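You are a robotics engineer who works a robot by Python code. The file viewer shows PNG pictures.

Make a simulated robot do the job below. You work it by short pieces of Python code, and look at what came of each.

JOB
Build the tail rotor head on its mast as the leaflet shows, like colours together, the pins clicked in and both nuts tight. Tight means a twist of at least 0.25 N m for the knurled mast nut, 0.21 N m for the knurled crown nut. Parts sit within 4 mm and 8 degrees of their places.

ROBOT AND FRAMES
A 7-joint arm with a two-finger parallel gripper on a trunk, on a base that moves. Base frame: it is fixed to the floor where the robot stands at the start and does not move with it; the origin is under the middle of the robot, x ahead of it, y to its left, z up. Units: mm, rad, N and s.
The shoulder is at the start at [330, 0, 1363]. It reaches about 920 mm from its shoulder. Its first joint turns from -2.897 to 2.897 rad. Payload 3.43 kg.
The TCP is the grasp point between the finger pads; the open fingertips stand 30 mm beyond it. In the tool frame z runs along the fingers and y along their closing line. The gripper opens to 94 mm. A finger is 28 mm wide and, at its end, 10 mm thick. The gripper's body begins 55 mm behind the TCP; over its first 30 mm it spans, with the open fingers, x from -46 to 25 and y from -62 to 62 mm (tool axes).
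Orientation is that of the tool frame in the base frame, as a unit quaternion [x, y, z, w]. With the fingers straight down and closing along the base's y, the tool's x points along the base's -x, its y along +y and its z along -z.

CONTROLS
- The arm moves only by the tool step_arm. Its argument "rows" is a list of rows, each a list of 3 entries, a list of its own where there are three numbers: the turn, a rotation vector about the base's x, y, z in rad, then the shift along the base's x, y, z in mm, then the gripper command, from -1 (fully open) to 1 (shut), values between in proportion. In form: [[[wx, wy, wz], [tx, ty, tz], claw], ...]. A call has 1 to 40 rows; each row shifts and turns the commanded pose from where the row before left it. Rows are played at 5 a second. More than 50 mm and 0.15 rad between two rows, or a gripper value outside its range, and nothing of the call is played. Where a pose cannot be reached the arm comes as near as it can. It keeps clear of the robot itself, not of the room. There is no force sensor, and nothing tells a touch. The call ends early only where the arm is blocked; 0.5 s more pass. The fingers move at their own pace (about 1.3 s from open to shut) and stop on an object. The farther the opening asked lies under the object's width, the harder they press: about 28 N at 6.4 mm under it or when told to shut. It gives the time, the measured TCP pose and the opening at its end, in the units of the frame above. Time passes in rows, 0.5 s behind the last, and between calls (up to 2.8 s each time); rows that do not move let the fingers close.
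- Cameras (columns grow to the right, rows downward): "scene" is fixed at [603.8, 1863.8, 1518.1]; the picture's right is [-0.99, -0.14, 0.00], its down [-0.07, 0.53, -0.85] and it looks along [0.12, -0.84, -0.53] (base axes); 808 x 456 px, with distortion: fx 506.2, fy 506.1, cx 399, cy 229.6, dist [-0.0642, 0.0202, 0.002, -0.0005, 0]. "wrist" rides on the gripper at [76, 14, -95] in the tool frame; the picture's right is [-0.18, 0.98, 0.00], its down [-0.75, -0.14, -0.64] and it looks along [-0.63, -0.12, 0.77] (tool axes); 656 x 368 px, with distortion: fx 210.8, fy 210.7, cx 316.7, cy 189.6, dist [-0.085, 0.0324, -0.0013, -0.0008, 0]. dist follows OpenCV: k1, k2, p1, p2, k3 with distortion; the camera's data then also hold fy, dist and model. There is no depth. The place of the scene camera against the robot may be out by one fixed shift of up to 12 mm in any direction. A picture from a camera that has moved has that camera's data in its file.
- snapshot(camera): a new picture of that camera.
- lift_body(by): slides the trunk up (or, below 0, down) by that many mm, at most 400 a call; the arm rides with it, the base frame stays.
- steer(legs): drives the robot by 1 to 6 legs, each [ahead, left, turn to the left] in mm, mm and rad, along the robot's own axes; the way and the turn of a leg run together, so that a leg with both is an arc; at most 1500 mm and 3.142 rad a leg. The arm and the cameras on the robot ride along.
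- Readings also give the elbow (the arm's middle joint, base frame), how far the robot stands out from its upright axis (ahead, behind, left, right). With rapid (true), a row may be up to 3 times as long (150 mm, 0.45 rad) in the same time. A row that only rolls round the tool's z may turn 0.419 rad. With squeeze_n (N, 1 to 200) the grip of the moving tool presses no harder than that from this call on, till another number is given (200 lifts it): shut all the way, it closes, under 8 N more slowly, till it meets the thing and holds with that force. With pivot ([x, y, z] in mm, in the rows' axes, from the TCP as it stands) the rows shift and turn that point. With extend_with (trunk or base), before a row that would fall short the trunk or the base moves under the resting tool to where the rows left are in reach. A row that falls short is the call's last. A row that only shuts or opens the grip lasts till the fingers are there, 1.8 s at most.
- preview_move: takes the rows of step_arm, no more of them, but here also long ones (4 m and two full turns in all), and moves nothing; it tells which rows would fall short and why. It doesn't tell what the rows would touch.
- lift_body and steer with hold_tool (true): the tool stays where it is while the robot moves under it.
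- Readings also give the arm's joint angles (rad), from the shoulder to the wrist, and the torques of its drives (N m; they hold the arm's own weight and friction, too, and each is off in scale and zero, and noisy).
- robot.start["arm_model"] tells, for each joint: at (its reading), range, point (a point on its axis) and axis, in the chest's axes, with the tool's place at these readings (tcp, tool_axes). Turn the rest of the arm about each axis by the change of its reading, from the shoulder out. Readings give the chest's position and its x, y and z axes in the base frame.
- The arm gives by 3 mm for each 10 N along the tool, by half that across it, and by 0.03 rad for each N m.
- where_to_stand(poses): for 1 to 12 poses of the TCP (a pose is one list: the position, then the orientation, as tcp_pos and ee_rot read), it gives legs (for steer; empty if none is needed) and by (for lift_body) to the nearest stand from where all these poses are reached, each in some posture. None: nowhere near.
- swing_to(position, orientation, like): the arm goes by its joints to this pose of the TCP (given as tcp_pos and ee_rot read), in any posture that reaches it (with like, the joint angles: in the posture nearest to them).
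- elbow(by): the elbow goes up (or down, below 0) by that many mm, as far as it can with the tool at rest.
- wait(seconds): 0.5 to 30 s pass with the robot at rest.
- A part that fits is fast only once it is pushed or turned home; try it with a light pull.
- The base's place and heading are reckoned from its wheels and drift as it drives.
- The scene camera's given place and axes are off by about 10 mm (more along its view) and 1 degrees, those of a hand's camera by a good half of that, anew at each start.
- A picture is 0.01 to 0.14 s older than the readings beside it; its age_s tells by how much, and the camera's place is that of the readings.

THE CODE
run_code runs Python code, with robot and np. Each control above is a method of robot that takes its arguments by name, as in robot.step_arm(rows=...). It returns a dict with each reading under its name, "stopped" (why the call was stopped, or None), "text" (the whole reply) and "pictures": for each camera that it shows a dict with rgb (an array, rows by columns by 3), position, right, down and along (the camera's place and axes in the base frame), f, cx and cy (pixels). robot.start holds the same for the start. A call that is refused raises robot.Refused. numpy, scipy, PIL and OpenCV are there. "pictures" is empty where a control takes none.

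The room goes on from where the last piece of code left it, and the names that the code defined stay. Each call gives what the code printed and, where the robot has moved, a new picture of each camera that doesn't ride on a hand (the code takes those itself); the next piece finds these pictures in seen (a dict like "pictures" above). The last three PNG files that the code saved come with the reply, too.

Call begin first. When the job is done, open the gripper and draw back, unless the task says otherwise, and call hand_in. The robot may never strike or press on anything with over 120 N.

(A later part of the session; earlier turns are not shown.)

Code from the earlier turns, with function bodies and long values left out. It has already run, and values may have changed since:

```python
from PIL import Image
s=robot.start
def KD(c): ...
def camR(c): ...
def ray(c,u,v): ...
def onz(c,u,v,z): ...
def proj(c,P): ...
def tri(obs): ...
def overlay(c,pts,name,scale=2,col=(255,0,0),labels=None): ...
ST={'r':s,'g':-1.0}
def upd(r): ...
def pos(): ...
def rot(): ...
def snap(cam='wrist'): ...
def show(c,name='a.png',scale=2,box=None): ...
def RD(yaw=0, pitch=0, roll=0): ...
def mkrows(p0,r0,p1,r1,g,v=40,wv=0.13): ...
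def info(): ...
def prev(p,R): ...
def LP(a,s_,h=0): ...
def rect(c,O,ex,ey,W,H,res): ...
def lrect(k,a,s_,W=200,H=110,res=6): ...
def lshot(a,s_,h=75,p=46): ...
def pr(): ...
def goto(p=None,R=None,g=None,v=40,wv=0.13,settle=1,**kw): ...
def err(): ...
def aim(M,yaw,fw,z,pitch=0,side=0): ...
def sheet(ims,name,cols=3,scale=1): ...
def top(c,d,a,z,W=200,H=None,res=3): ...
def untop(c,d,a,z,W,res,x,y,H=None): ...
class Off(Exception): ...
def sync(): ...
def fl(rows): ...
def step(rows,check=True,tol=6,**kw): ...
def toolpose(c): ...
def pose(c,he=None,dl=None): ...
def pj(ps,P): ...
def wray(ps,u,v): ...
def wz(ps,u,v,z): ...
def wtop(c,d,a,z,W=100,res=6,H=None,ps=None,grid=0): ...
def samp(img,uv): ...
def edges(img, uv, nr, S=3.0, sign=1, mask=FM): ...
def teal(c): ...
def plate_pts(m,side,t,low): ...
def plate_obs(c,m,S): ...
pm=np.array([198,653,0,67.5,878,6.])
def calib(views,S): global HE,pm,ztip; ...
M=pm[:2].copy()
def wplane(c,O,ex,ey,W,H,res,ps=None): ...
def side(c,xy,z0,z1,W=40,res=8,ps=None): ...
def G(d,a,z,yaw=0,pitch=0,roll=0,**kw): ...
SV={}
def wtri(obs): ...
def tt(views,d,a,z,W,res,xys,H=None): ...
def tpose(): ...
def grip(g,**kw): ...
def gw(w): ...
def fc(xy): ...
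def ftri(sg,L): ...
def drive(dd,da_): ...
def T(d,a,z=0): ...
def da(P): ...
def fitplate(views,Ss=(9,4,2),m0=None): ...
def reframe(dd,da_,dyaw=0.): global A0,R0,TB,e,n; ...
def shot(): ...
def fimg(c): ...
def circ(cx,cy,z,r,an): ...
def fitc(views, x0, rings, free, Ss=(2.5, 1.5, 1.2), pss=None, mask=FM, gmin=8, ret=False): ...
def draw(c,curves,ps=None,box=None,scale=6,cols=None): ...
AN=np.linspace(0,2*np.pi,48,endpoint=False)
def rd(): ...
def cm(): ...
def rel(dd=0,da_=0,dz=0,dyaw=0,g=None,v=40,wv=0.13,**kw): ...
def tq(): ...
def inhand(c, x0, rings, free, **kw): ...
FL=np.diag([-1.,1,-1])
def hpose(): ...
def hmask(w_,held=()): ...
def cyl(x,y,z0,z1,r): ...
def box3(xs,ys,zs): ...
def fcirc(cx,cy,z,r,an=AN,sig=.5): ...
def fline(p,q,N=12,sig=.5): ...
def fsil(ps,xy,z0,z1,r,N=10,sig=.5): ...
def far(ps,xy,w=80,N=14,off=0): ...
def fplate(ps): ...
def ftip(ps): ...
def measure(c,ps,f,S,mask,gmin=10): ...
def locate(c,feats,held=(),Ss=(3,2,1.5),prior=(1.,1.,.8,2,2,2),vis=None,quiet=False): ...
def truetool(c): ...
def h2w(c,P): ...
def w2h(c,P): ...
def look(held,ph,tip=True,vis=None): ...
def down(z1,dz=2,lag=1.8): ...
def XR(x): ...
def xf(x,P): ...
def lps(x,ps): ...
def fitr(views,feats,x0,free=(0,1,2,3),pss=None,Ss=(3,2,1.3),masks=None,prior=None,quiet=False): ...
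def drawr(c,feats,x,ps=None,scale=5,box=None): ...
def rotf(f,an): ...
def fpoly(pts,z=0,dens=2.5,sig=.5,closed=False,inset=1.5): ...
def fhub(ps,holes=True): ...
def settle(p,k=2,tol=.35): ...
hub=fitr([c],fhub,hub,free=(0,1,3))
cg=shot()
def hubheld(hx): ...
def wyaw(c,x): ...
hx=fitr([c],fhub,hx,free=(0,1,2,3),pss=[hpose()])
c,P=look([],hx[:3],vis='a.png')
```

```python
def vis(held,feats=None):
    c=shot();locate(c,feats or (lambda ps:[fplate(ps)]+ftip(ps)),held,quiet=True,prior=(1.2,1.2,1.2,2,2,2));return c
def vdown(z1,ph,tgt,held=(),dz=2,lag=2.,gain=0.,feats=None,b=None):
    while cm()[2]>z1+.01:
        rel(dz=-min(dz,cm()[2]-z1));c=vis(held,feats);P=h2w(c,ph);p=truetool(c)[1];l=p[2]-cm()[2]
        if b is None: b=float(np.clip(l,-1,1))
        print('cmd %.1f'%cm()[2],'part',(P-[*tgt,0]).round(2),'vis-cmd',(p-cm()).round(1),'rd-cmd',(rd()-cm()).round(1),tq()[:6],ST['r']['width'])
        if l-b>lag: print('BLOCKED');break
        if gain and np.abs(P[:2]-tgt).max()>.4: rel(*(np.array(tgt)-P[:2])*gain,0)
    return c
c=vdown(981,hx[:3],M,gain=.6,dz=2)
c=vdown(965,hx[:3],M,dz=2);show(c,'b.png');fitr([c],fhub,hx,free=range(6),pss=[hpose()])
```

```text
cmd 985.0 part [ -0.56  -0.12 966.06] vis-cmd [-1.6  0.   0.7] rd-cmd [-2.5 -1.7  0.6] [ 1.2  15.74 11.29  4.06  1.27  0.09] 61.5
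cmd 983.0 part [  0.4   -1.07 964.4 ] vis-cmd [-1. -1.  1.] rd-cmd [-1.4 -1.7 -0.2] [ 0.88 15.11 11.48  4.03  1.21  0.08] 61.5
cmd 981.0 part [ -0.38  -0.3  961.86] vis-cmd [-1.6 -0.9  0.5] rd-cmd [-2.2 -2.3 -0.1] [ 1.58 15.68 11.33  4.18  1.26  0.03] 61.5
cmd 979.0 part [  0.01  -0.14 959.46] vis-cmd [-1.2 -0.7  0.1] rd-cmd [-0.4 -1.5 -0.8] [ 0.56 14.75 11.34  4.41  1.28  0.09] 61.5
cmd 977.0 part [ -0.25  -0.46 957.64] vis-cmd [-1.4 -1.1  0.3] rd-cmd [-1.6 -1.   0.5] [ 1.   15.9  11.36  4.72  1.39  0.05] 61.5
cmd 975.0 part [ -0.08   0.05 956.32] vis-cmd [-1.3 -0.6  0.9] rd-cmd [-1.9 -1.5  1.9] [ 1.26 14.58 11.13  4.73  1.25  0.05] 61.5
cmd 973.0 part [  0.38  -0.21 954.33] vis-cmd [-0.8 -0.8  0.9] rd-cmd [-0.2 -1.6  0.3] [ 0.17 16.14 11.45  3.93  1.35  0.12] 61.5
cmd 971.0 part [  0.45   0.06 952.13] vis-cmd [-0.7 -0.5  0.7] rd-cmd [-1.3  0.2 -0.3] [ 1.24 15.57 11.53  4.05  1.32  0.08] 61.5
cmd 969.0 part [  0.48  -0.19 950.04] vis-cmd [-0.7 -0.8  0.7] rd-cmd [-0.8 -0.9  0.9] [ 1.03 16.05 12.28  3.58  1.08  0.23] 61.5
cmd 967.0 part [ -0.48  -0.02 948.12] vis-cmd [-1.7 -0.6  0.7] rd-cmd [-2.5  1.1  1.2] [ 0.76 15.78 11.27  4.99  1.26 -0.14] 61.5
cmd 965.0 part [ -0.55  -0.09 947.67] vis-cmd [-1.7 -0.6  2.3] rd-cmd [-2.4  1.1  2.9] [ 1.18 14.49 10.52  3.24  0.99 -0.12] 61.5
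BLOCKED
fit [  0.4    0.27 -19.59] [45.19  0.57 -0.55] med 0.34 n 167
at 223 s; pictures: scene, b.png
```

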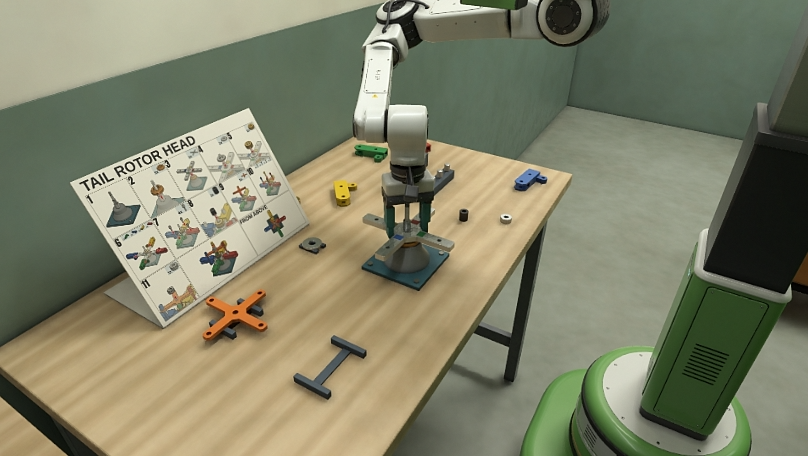

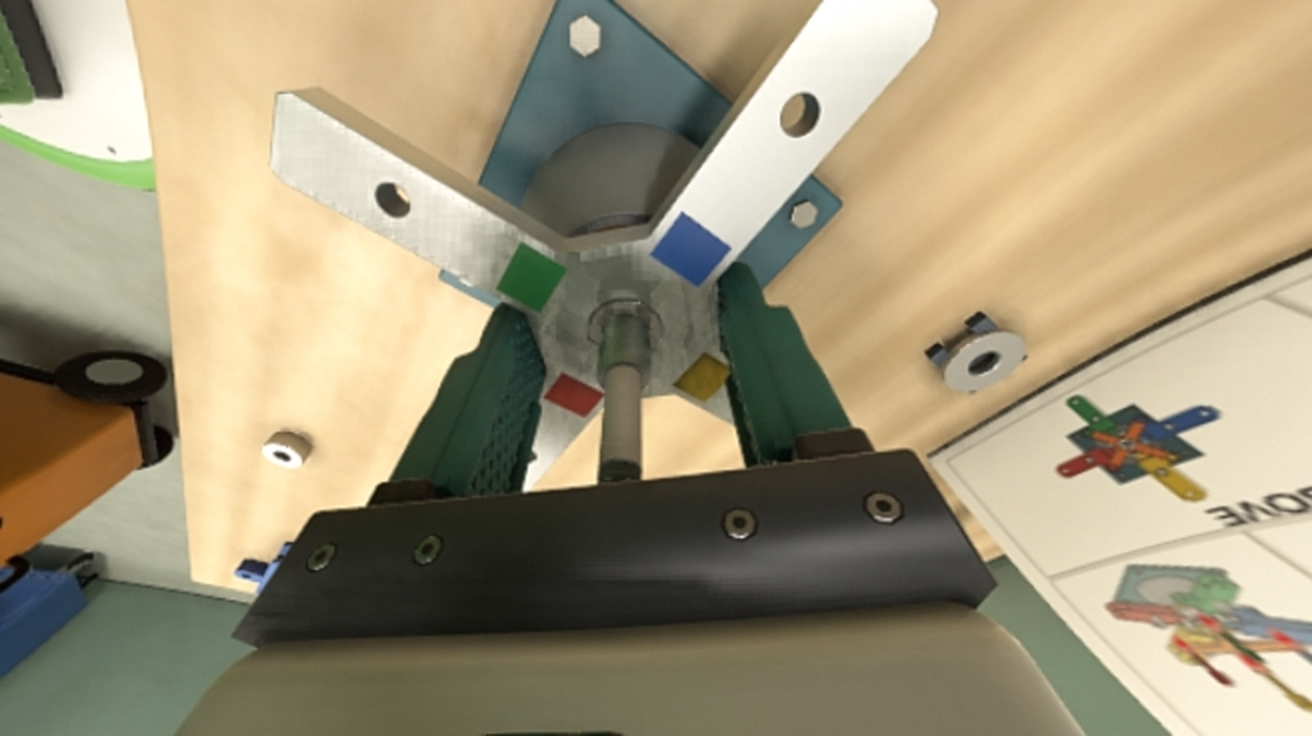

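```python
rel(-.8,-.3,2);grip(gw(76));rel(dz=30,v=8);c0=vis([]);rel(dz=45,v=15);c=vis([])
for k in (c0,c): hubw=fitr([k],fhub,[*M,947,0],free=range(6))
Image.fromarray(drawr(c,fhub,hubw,scale=4)).save('a.png')
G(M[0],M[1],1060,-45);G(330,710,1060,-45);G(400,714,1000,-90);G(400,714,950,-90,v=20);c1=shot()
wx=fitc([c1],[409.5,713.9,875,8.8,21.5],[(0,0,None),(0,1,None)],[0,1,3,4],mask=hmask(76),Ss=(4,2,1.3))
Image.fromarray(draw(c1,[circ(*wx[:3],wx[3],AN),circ(*wx[:3],wx[4],AN)],scale=8)).save('b.png')
```

```text
fit [198.9  653.81 947.98] [-0.11  0.   -0.27] med 0.29 n 228
fit [198.87 653.72 947.95] [-0.15 -0.07 -0.17] med 0.23 n 238
fit [409.16 714.78 875.     8.45  21.82] med 0.19 111
at 231 s; pictures: scene, a.png, b.png
```

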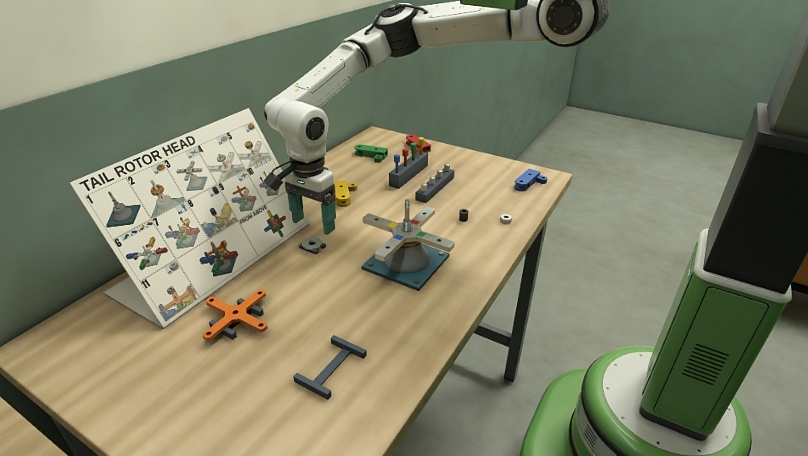

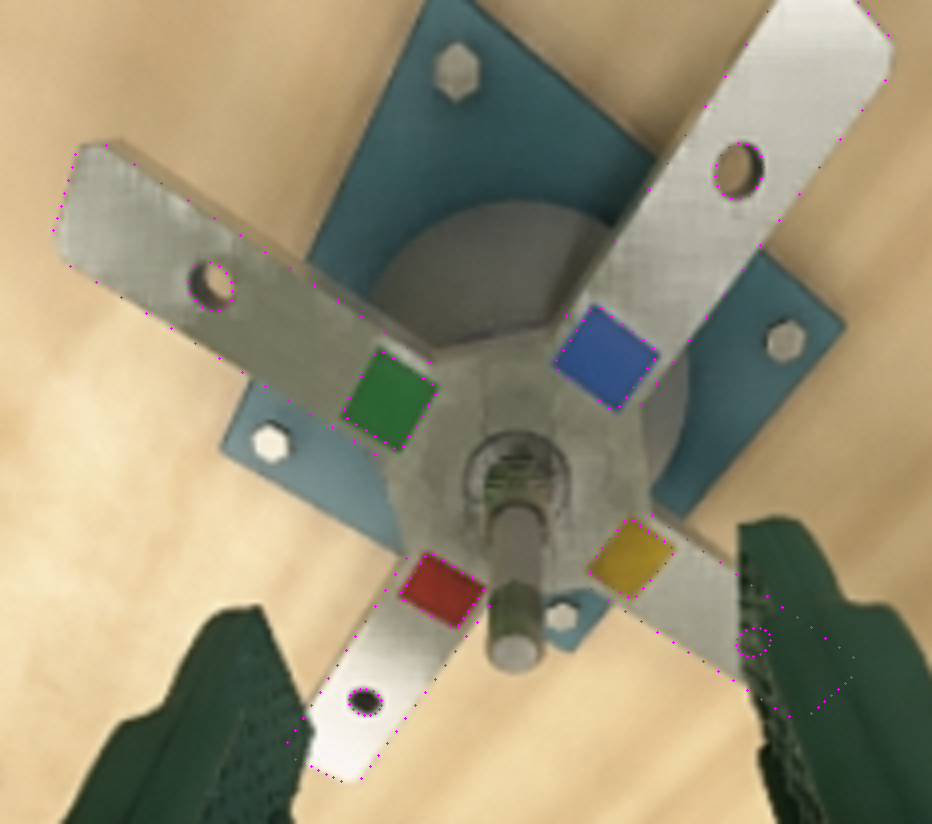

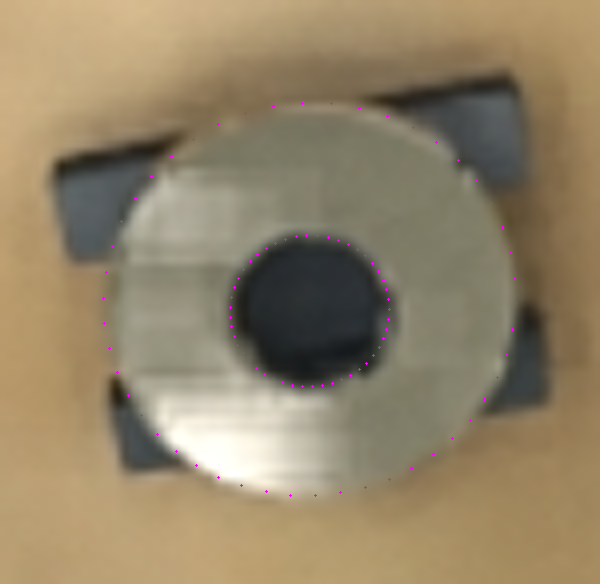

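```python
G(409.5,714,930,0,g=gw(62),wv=0.14);c2=shot()
wx=fitc([c2],[409.5,714,875,8.8,21.7],[(0,0,None),(0,1,(-110,110))],[0,1,3,4],mask=hmask(62),Ss=(3,2,1.3))
wx2=fitc([c1,c2],wx,[(0,0,None),(0,1,(-110,110))],[0,1,2,3,4],mask=hmask(62),Ss=(2,1.3))
Image.fromarray(draw(c2,[circ(*wx[:3],wx[3],AN),circ(*wx[:3],wx[4],AN),circ(*wx[:2],wx[2]-5,wx[4],AN)],scale=8)).save('b.png')
G(wx[0]+.7,wx[1],897.5,0,v=8);c3=shot();print(rd())
wh=inhand(c3,[0,0,-22.5,wx[3],wx[4]],[(0,0,None),(0,1,(-110,110))],[0,1],Ss=(4,2,1.3))
wh2=inhand(c3,wh,[(0,0,None),(0,1,(-110,110))],[0,1,2])
Image.fromarray(draw(c3,[circ(*wh[:3],wh[3],AN),circ(*wh[:3],wh[4],AN),circ(*wh[:2],wh[2]-5,wh[4],AN)],hpose(),scale=7,box=[240,100,400,220])).save('a.png')
```

```text
fit [407.   715.77 875.     8.68  21.44] med 0.24 103
fit [407.82 715.5  873.45   8.81  21.64] med 0.29 151
[404.888 715.538 896.6  ]
fit [  4.    -1.26 -22.5    8.68  21.44] med 0.29 104
fit [  2.79  -1.1  -20.87   8.68  21.44] med 0.18 103
at 235 s; pictures: scene, b.png, a.png
```

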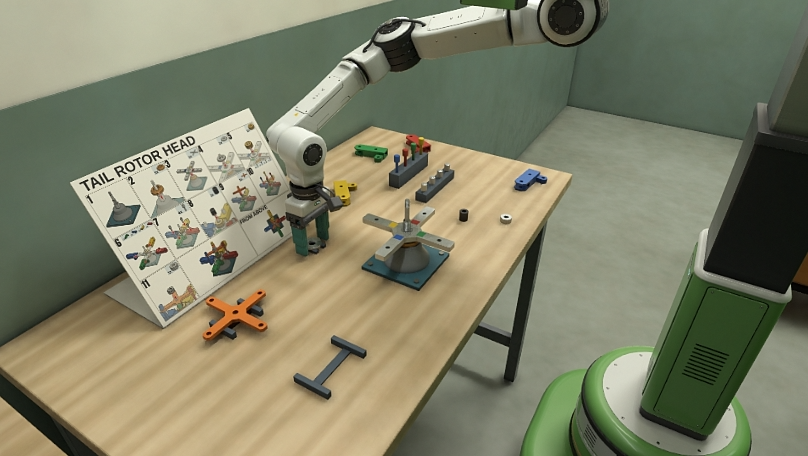

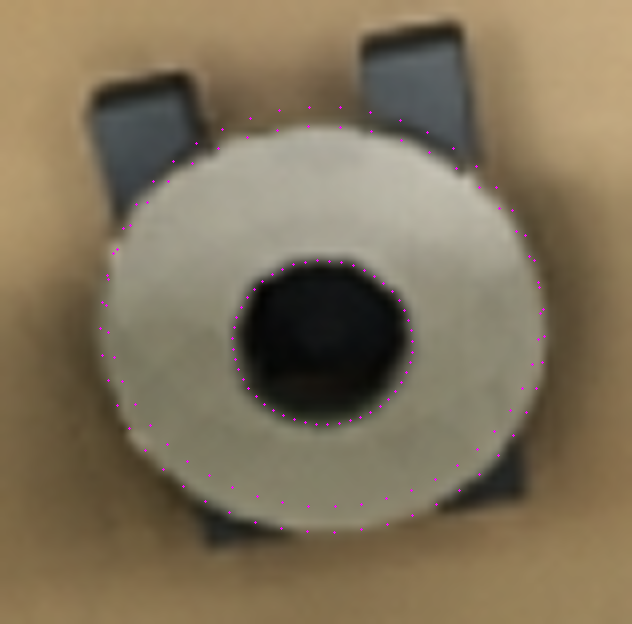

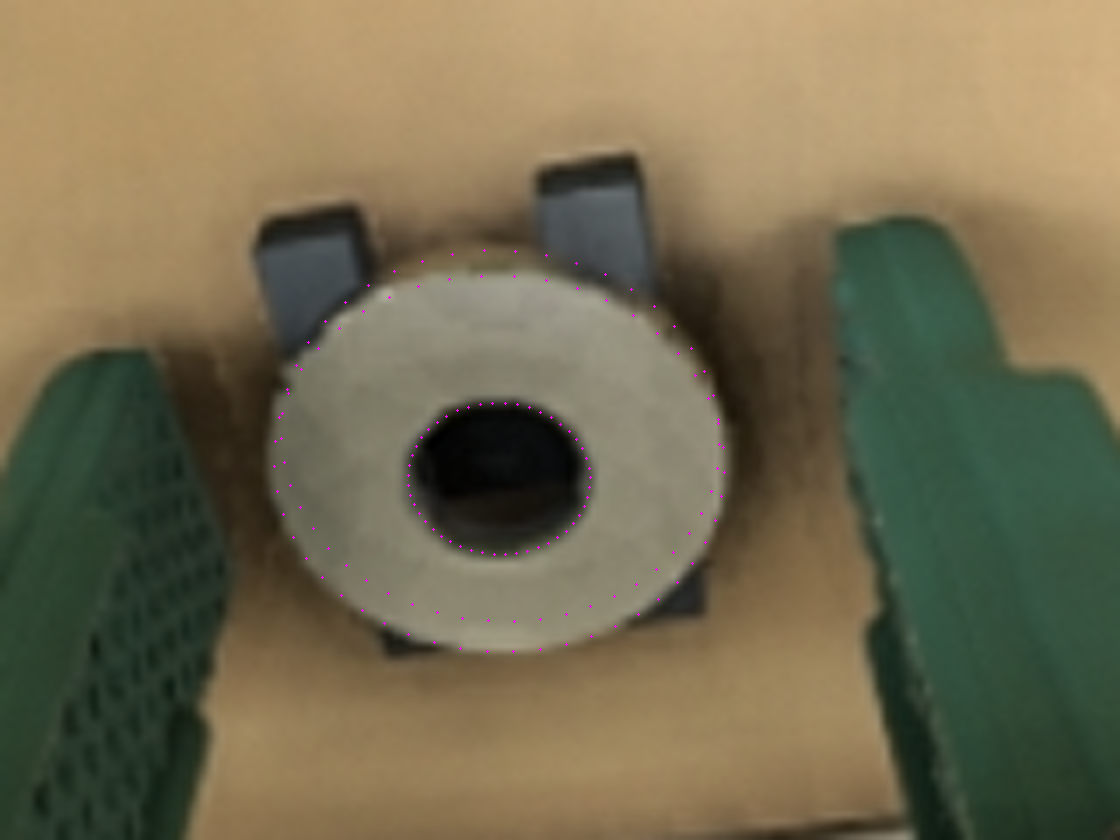

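```python
rel(4,-1.2,-.7);c3=shot();print(rd())
wh=inhand(c3,[0,0,-23.5,8.9,22],[(0,0,None),(0,1,(-110,110))],[0,1,2],Ss=(4,2,1.3))
print(grip(1,squeeze_n=20));cg=shot();print(rd(),tq())
rel(dz=8,v=4);rel(dz=40,v=15);c=shot();print(ST['r']['width'])
wh=inhand(c,wh,[(0,0,None),(0,1,(-70,70))],[0,1,2],Ss=(2,1.3))
sheet([draw(k,[circ(*wh[:3],wh[3],AN),circ(*wh[:3],wh[4],AN),circ(*wh[:2],wh[2]-5,wh[4],AN)],hpose(),scale=7,box=[255,110,370,210]) for k in (cg,c)],'a.png',2)
```

```text
[409.45  713.618 896.3  ]
fit [ -0.22   0.32 -23.73   8.9   22.  ] med 0.21 103
43.2
[409.32  713.673 896.8  ] [ 0.76 20.46 10.41  2.07  0.99  0.17 -0.02]
43.2
fit [ -1.09   0.75 -22.04   8.9   22.  ] med 0.21 77
at 239 s; pictures: scene, a.png
```

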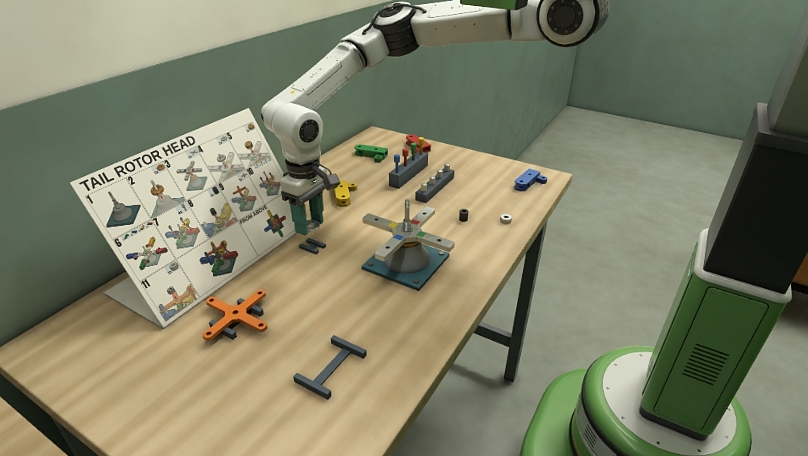

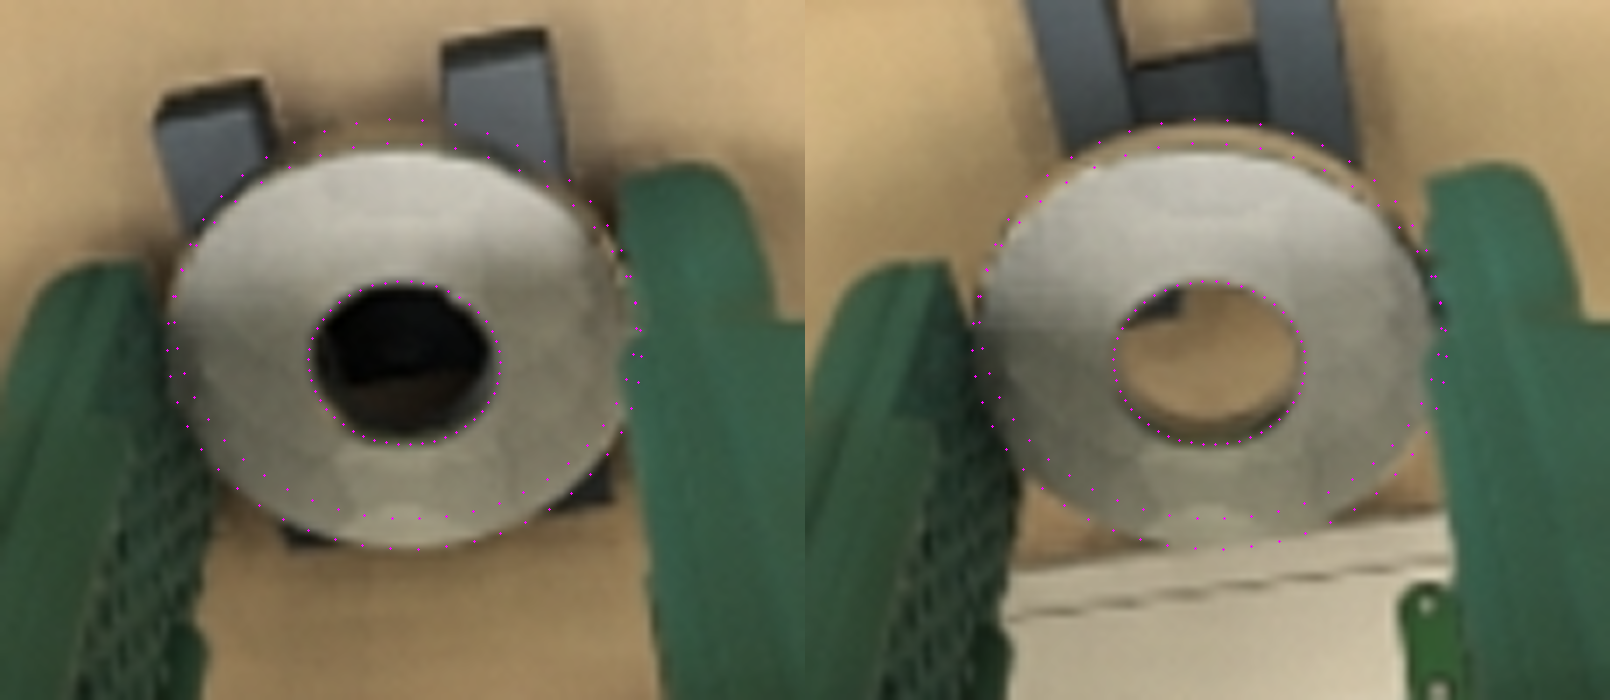

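```python
wh=inhand(c,[0,0.4,-23.5,8.9,22],[(0,0,None),(0,1,(-70,70,120,240))],[0,1],Ss=(1.5,1.2))
G(380,700,1075,0,v=30);G(M[0]+.5,M[1],1075,0,v=30);G(M[0]+.5,M[1],1056,0,v=10)
held=[cyl(*wh[:2],-23,-29,22.5)]
def xff(f,x):
    g=dict(f);g['P']=xf(x,f['P']);g['Tn']=XR(x).apply(f['Tn']);return g
hubw=fitr([c0],fhub,[*M,947.9,0,0,0],free=(0,1,2,3))
def F1(ps): return [fplate(ps)]+ftip(ps)+[xff(f,hubw) for f in fhub(ps)]
c=vis(held,F1);P=h2w(c,wh[:3]);print(P-[*M,0])
rel(*(M-P[:2]),0)
c=vdown(1032,wh[:3],M,held,dz=6,feats=F1)
c=vdown(1002,wh[:3],M,[],dz=6,feats=F1,gain=.6);show(c,'b.png')
```

```text
fit [  0.2    0.38 -23.5    8.9   22.  ] med 0.45 94
fit [198.9  653.84 948.03] [-0.13  0.    0.  ] med 0.26 n 224
[  -0.019    0.691 1032.69 ]
cmd 1050.0 part [  -0.24   -0.58 1026.49] vis-cmd [-0.9 -0.3 -0. ] rd-cmd [-0.9  0.8  0. ] [ 1.35 15.23  9.99  2.65  1.12  0.07] 43.2
cmd 1044.0 part [  -0.07   -0.76 1020.56] vis-cmd [-0.7 -0.4  0.1] rd-cmd [-0.5 -0.9 -0.6] [ 0.24 15.31 10.75  2.12  1.04 -0.02] 43.2
cmd 1038.0 part [  -1.27   -0.17 1013.96] vis-cmd [-2.   0.1 -0.5] rd-cmd [-2.7  0.3 -1.6] [ 1.24 15.22 10.51  1.89  1.1   0.17] 43.2
cmd 1032.0 part [  -0.32   -0.83 1008.57] vis-cmd [-1.  -0.5  0.1] rd-cmd [ 0.1 -0.5 -0.8] [ 0.17 15.1   9.85  2.7   1.1   0.06] 43.2
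cmd 1026.0 part [  -0.03   -0.84 1002.71] vis-cmd [-0.7 -0.5  0.2] rd-cmd [ 0.3 -1.7 -0.7] [ 0.39 14.8  10.3   3.38  1.01  0.14] 43.2
cmd 1020.0 part [ -0.73   0.23 996.46] vis-cmd [-1.4  0.  -0. ] rd-cmd [-0.6  0.4 -0.5] [ 0.69 14.93 10.08  3.23  1.1   0.05] 43.2
cmd 1014.0 part [ -0.32   0.39 991.26] vis-cmd [-1.5  0.3  0.8] rd-cmd [-3.1  0.2  0.5] [ 0.9  14.72 10.06  2.48  1.14  0.09] 43.2
cmd 1008.0 part [  0.32   0.48 984.3 ] vis-cmd [-0.9  0.4 -0.2] rd-cmd [-2.   0.6 -0.4] [ 0.65 14.86 10.73  3.05  1.09  0.01] 43.2
cmd 1002.0 part [ -0.22   0.22 979.02] vis-cmd [-1.2  0.4  0.5] rd-cmd [-1.3  0.9 -0.1] [ 0.75 15.47 10.    3.01  0.99  0.09] 43.2
at 251 s; pictures: scene, b.png
```

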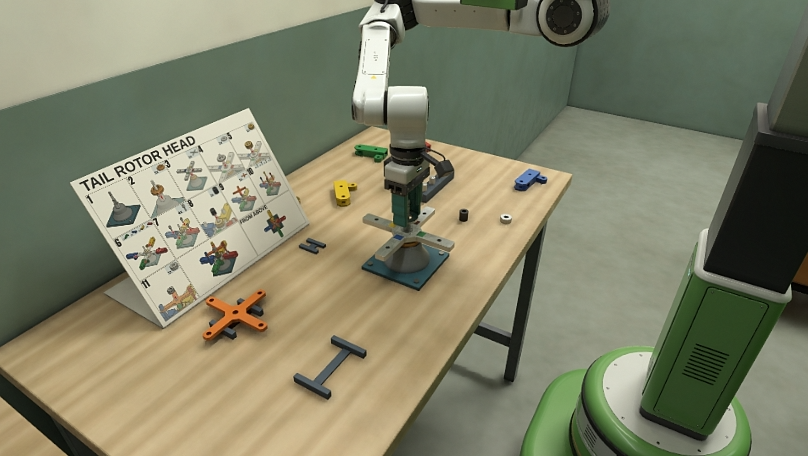

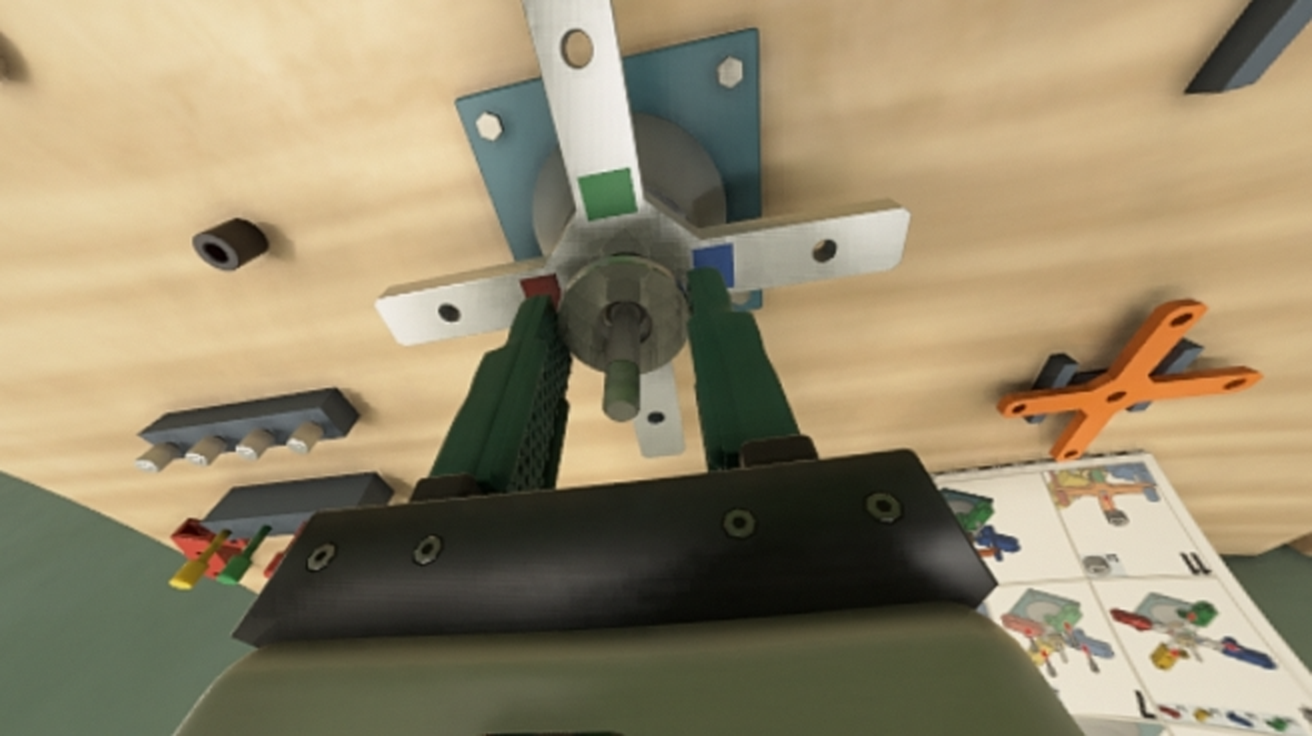

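```python
c=vdown(974,wh[:3],M,[],dz=2,feats=F1,lag=1.5,b=0.2);show(c,'b.png')
```

```text
cmd 1000.0 part [ -0.93  -0.09 976.59] vis-cmd [-1.9  0.1  0.1] rd-cmd [-1.3  0.8 -0.4] [ 0.5  15.04  9.73  3.37  0.95  0.07] 43.2
cmd 998.0 part [ -0.21  -0.73 974.26] vis-cmd [-1.2 -0.5 -0.2] rd-cmd [-0.7 -1.9 -0.9] [ 1.04 15.57 10.65  3.31  1.18  0.18] 43.2
cmd 996.0 part [  0.09  -0.42 972.35] vis-cmd [-0.9 -0.2 -0.2] rd-cmd [-0.6  0.6 -1.8] [ 0.5  14.51 10.01  4.29  1.4   0.25] 43.2
cmd 994.0 part [  0.08  -0.42 971.04] vis-cmd [-1.  -0.2  0.5] rd-cmd [-1.3 -0.9  0.2] [ 0.12 13.2   9.64  4.39  1.66  0.09] 43.2
cmd 992.0 part [  0.12  -0.5  969.03] vis-cmd [-0.9 -0.3  0.5] rd-cmd [-0.9 -0.4  0.7] [ 0.2  13.57  8.62  4.04  1.68  0.15] 43.2
cmd 990.0 part [  0.05  -0.47 967.3 ] vis-cmd [-1.  -0.3  0.8] rd-cmd [-1.6 -0.3 -0.4] [ 0.43 13.94  8.75  4.46  1.6   0.22] 43.2
cmd 988.0 part [  0.18  -0.59 965.12] vis-cmd [-0.8 -0.4  0.6] rd-cmd [-1.5  0.1  0.5] [ 0.62 13.73  8.99  4.43  1.75  0.31] 43.2
cmd 986.0 part [  0.07  -0.46 963.38] vis-cmd [-1.  -0.2  0.9] rd-cmd [-0.6 -0.8  1.3] [ 0.19 13.41  9.69  3.16  1.67  0.06] 43.2
cmd 984.0 part [  0.04  -0.24 961.22] vis-cmd [-1.  -0.   0.7] rd-cmd [-1.8  0.2  0.5] [-0.16 13.52  9.33  4.    1.68 -0.1 ] 43.2
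cmd 982.0 part [  0.03   0.27 958.66] vis-cmd [-0.9  0.5  0.2] rd-cmd [-1.3  1.3 -0.2] [ 0.2  14.2  10.17  3.71  1.17 -0.21] 43.2
cmd 980.0 part [ -0.07  -0.03 957.37] vis-cmd [-1.1  0.2  0.9] rd-cmd [-1.8  0.7 -0.9] [ 0.2  13.64  9.96  3.78  1.59 -0.06] 43.2
cmd 978.0 part [  0.03  -0.2  955.02] vis-cmd [-1.   0.   0.5] rd-cmd [0.1 0.1 0. ] [-0.01 13.32  9.71  4.39  1.5  -0.05] 43.2
cmd 976.0 part [  0.01  -0.32 953.72] vis-cmd [-1.  -0.1  1.2] rd-cmd [-1.5 -0.1  1.1] [-0.67 13.6   8.99  3.88  1.62  0.01] 43.2
cmd 974.0 part [  0.02  -0.32 953.68] vis-cmd [-1.  -0.1  3.2] rd-cmd [-1.5 -0.1  3.1] [ 0.98 13.28  7.92  4.05  1.18 -0.15] 43.2
BLOCKED
at 259 s; pictures: scene, b.png
```

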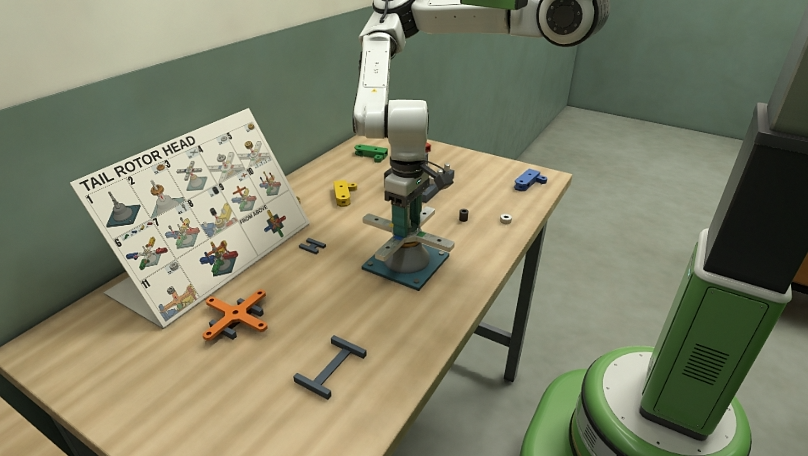

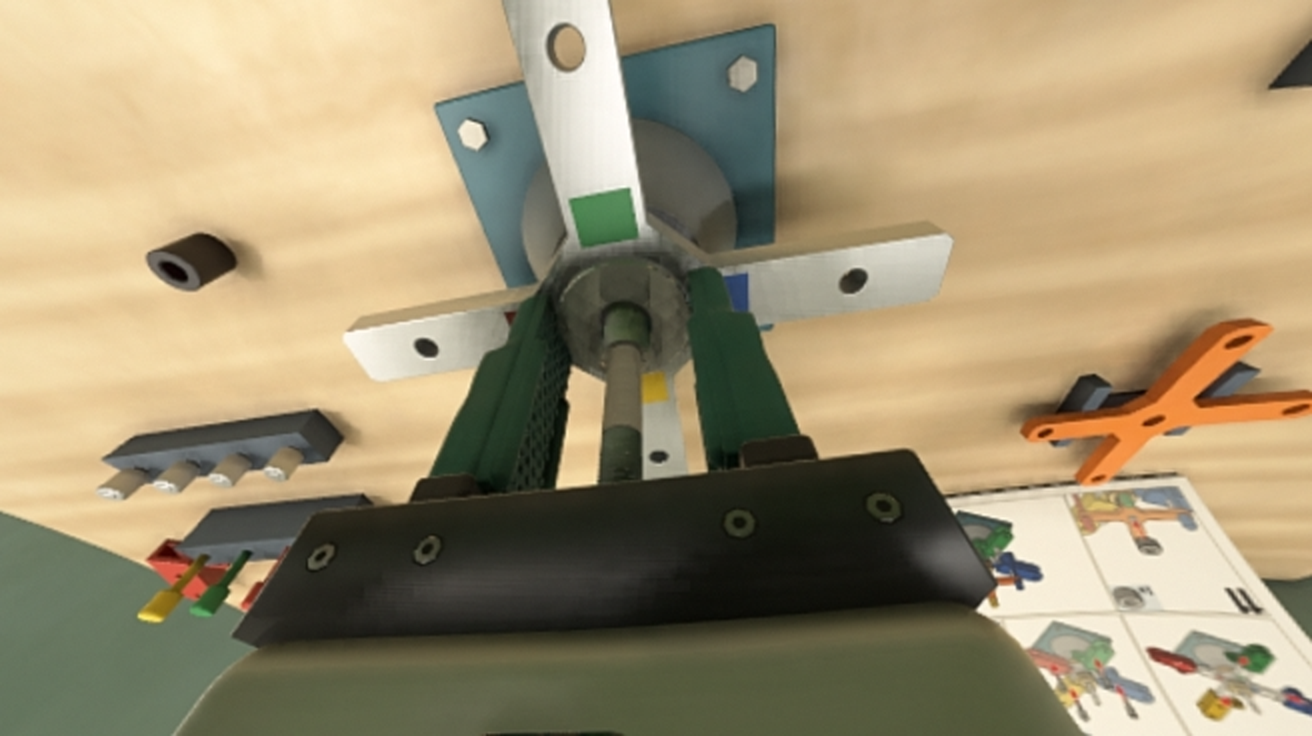

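```python
rel(-.5,0,3.8);grip(gw(60));rel(dz=35,v=8);c=vis([],F1)
wz_=fitc([c],[*M,952.5,8.9,22],[(0,1,(40,320))],[0,1,2],mask=hmask(60))
Image.fromarray(draw(c,[circ(*wz_[:3],22,AN)],scale=8)).save('c.png')
rel(dz=60,v=20);G(450,540,1080,0);G(545,540,990,0,v=25);N1=shot();info()
G(545,520,990,-60);N2=shot();info()
P,_=tt([SV['k1'],SV['n1']],580,580,878,80,7,[(181,331),(748,339)]);print(P,_)
nut=fitc([N1,N2,SV['n1']],[*P,8.7,19],[(0,0,None),(0,1,(-100,100))],[0,1,2,3,4],mask=None,Ss=(3,2,1.3))
sheet([N1,N2],'a.png',1,2)
```

```text
fit [200.38 653.18 949.65   8.9   22.  ] med 0.27 49
t 266.1 tcp [544.8 540.  991. ] yaw -0.1 z [-0.     0.002 -1.   ] w 60.5 q [0.342, 1.499, -1.958, 1.176, -1.484, 1.185, -2.309] elb [ 358.  292. 1316.]
t 268.3 tcp [545.  519.5 990.2] yaw -60.4 z [ 0.002 -0.001 -1.   ] w 60.5 q [0.382, 1.517, -1.986, 1.203, -1.468, 1.164, -1.278] elb [ 357.  284. 1323.]
[571.82 592.94 878.83] [[0.1, -0.9], [0.1, 0.7]]
fit [573.12 593.54 875.79   8.66  19.78] med 0.39 234
at 268 s; pictures: scene, c.png, a.png
```

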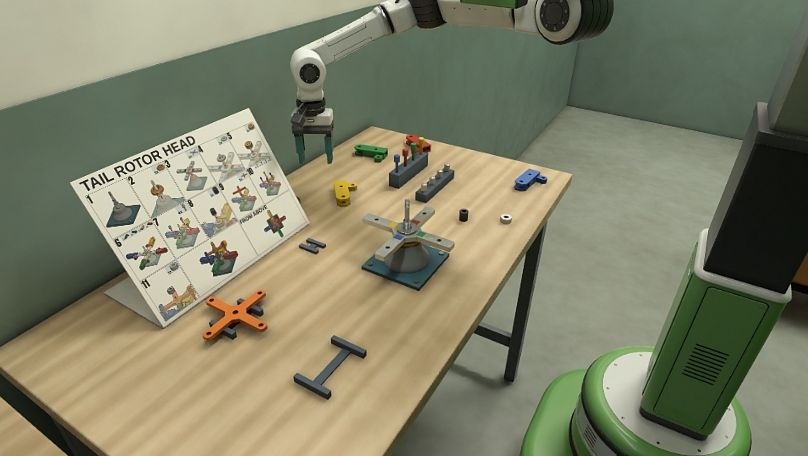

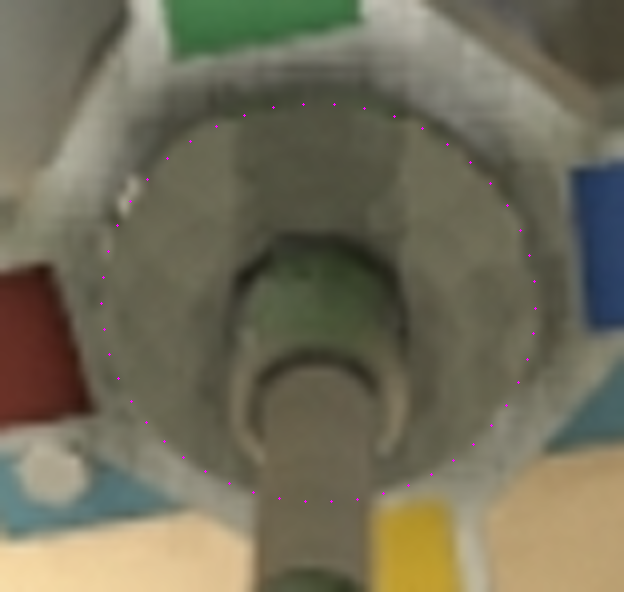

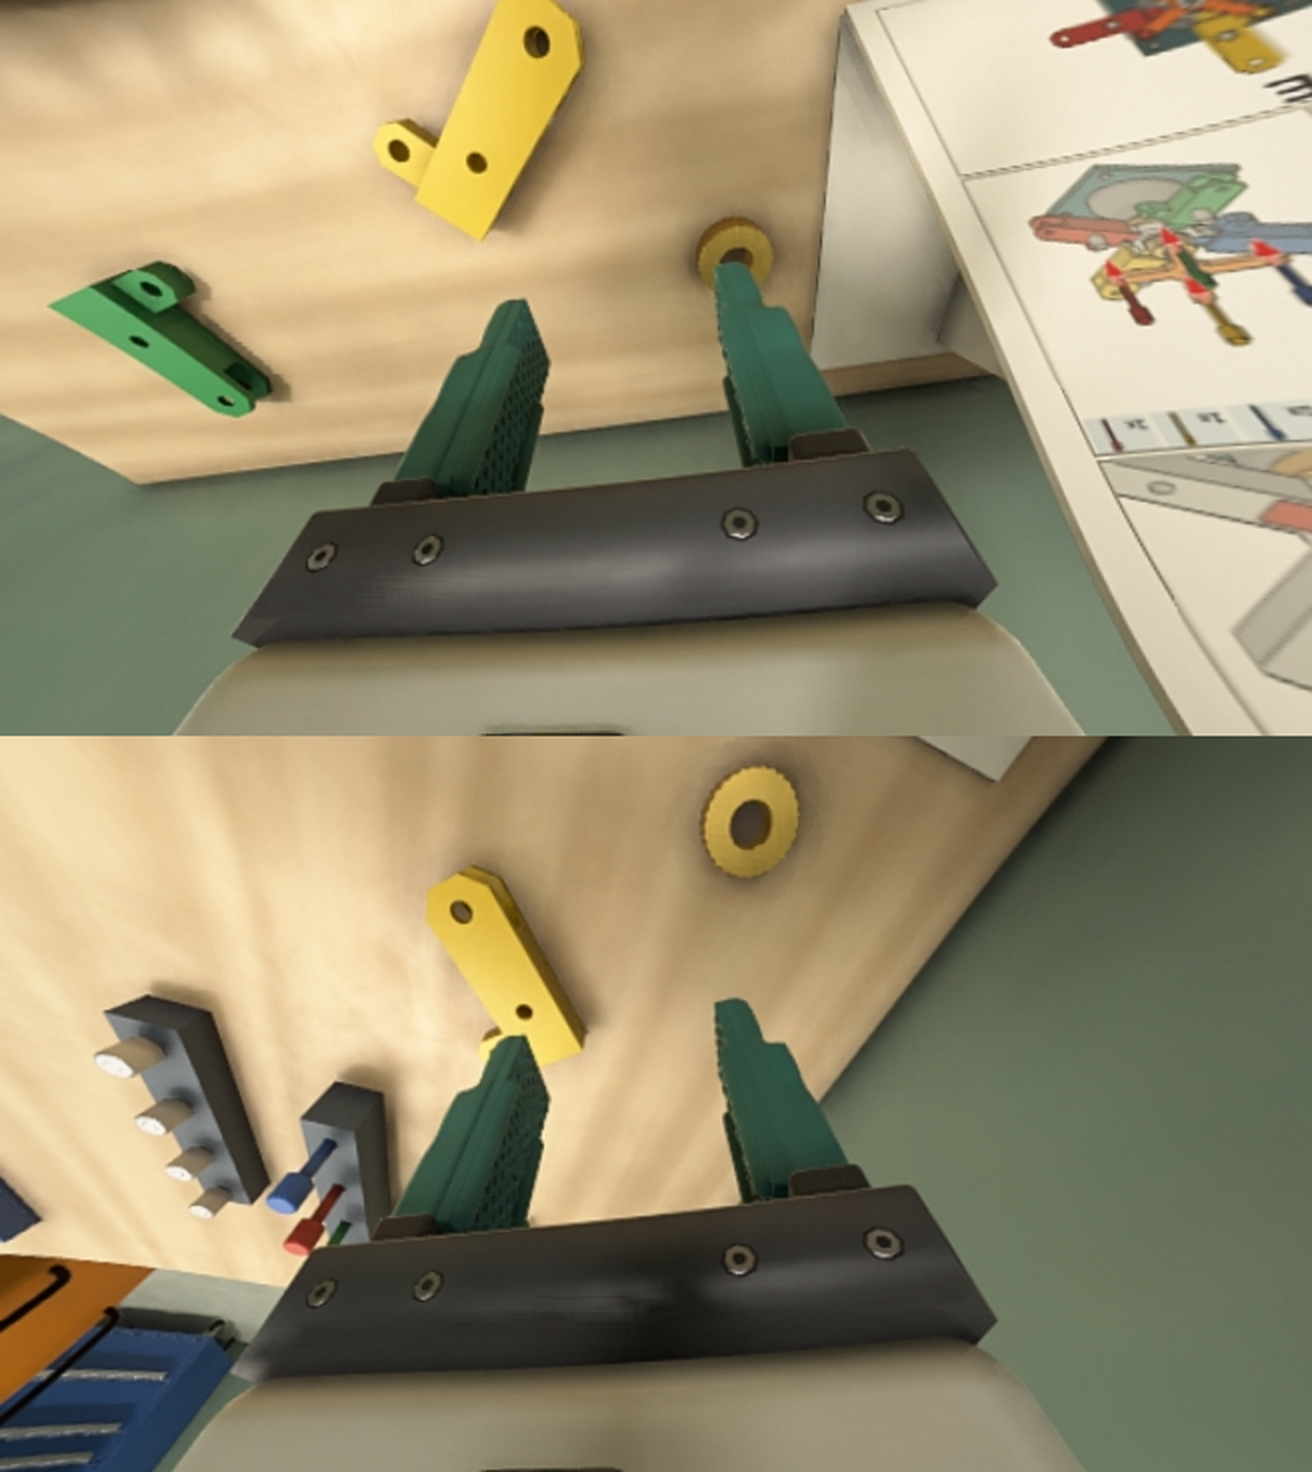

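```python
G(530,480,1010,-10)
ps=pose(N1)
print(wz(ps,421,8,864),wz(ps,406,184,862),wz(pose(N2),499,22,862))
for u,v in [(422,7),(470,115),(500,188),(545,283),(591,366)]:
    d=wray(ps,u,v);t=(636.5-ps[1][1])/d[1];print(ps[1]+d*t)
sheet([draw(k,[circ(*nut[:3],nut[3],AN),circ(*nut[:3],nut[4],AN),circ(*nut[:2],861.5,nut[4],AN)],scale=6) for k in (N1,N2,SV['n1'],SV['k1'])],'a.png',2)
print(s['arm_model'])
```

```text
[478.734 644.165 864.   ] [668.446 646.298 862.   ] [669.089 643.366 862.   ]
[477.62  636.5   885.622]
[528.108 636.5   970.831]
[ 550.838  636.5   1008.877]
[ 570.418  636.5   1047.441]
[ 582.821  636.5   1069.585]
{'at': [-1.11806, 1.41581, -1.4392, 1.86471, -1.68267, 1.74044, -0.1789], 'range': [[-2.86234, 2.86234], [-1.15192, 2.16421], [-2.56563, 2.56563], [0.03491, 2.56563], [-2.86234, 2.86234], [-2.00713, 2.00713], [-3.00197, 3.00197]], 'point': [[-0.1, -0.2, 100.2], [-0.1, -0.2, 0.2], [48.0, 98.7, -16.9], [127.1, 346.4, -52.1], [30.9, 401.6, -38.4], [-197.6, 377.2, -0.7], [-197.6, 377.2, -70.7]], 'axis': [[0.0001, 0.0002, -1.0], [0.8993, -0.4374, 0.0], [0.4322, 0.8885, -0.1541], [0.1848, 0.08, 0.9795], [-0.97, 0.1751, 0.1687], [-0.1777, -0.9841, -0.0002], [0.0002, 0.0001, -1.0]], 'slides': [False, False, False, False, False, False, False], 'tcp': [-197.5, 377.2, -205.7], 'tool_axes': [[-1.0, -0.0003, -0.0002], [-0.0003, 1.0, 0.0001], [0.0002, 0.0001, -1.0]]}
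at 270 s; pictures: scene, a.png
```

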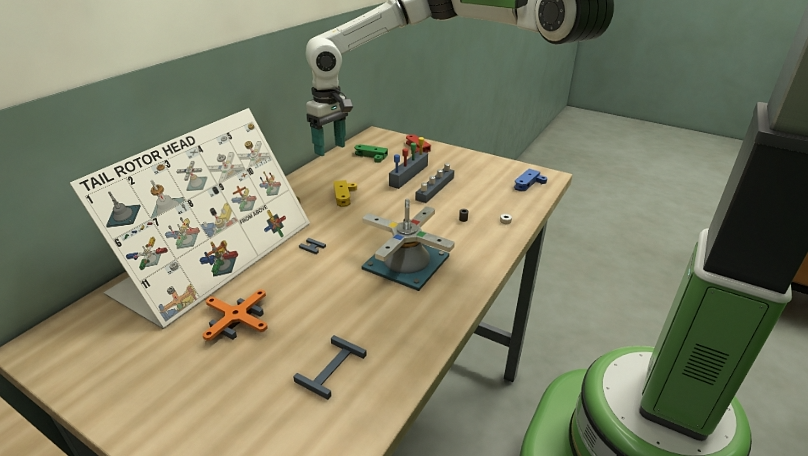

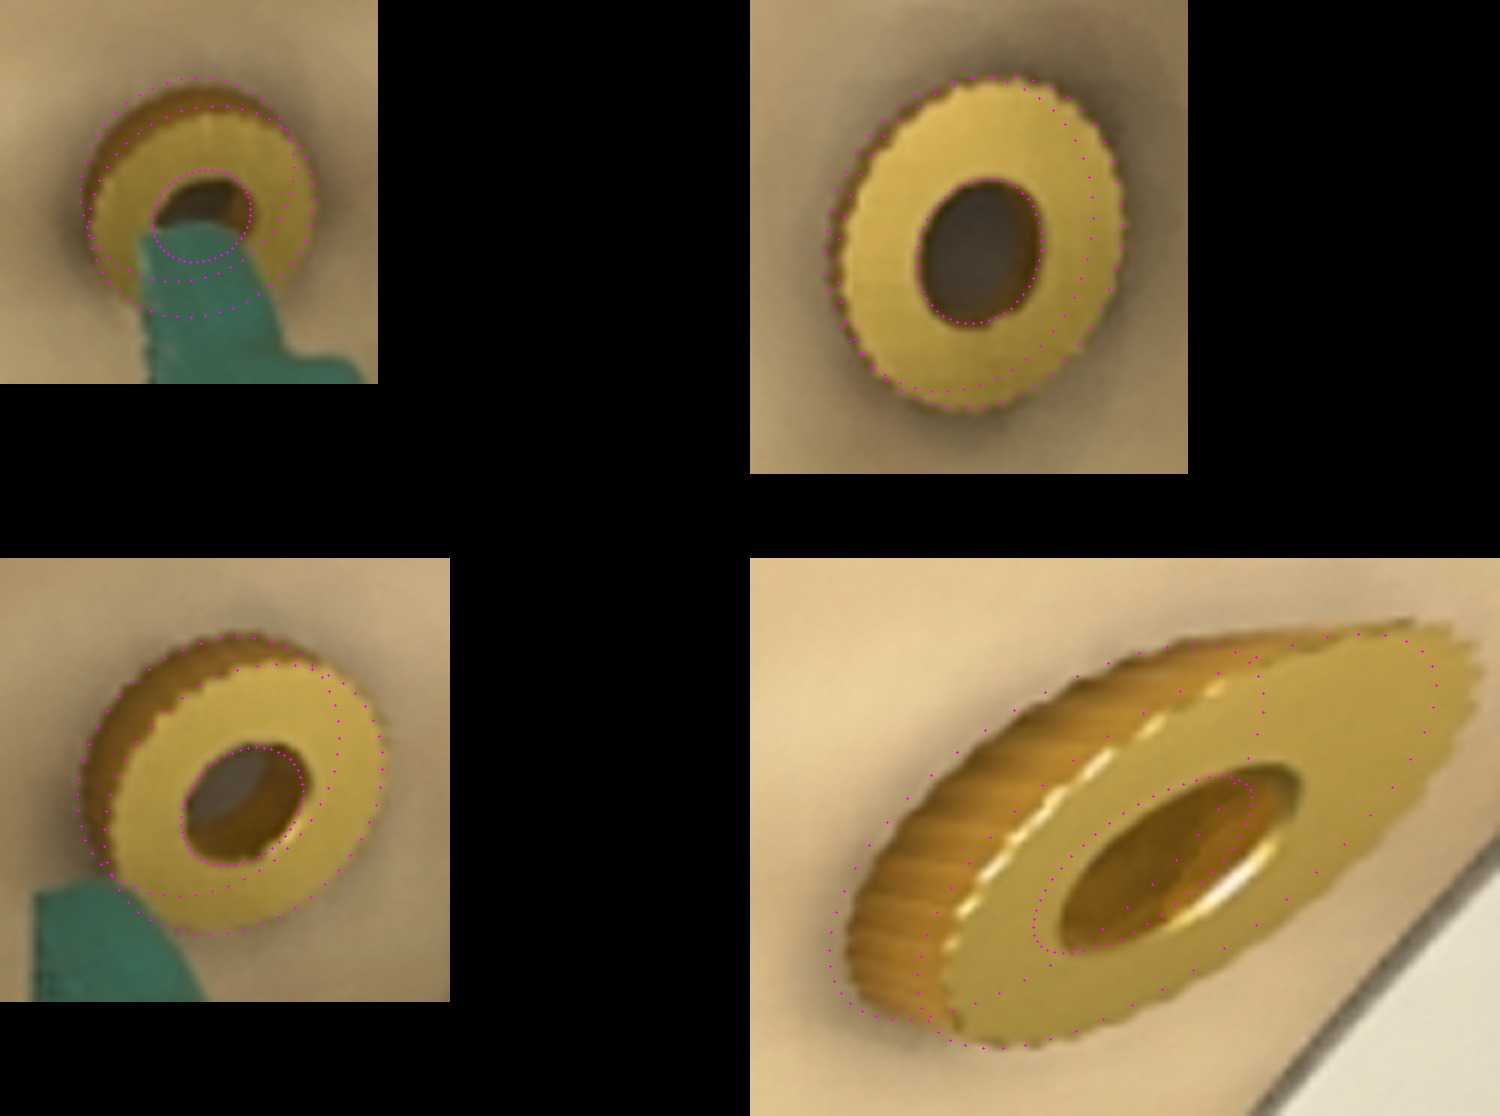

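```python
def turn(y0,y1,d,a,z,**kw):
    k=int(np.ceil(abs(y1-y0)/120))
    for y in np.linspace(y0,y1,k+1)[1:]: G(d,a,z,y,wv=0.145,settle=0,**kw)
turn(-10,-270,490,460,1040,g=gw(56))
G(572.5,520,950,-270,22,v=25);c=shot();info()
G(572.5,565,925,-270,22,v=12);c=shot();info()
nut=fitc([c],[572.5,593.5,878,8.7,19.8],[(0,0,None),(0,1,(-100,100))],[0,1],mask=hmask(56),Ss=(4,2,1.3))
show(c,'a.png');Image.fromarray(draw(c,[circ(*nut[:3],nut[3],AN),circ(*nut[:3],nut[4],AN),circ(*nut[:2],862,nut[4],AN)],scale=8)).save('b.png')
```

```text
t 279.5 tcp [572.8 520.4 950.1] yaw 90.0 z [-0.006  0.375 -0.927] w 56.1 q [0.471, 1.372, -2.012, 1.042, -1.122, 0.911, 1.953] elb [ 337.  251. 1268.]
t 280.9 tcp [573.2 564.4 923.5] yaw 90.0 z [-0.002  0.373 -0.928] w 56.1 q [0.363, 1.319, -2.014, 0.949, -1.121, 0.878, 1.97] elb [ 346.  293. 1251.]
fit [572.94 591.3  878.     8.7   19.8 ] med 0.26 96
at 281 s; pictures: scene, a.png, b.png
```

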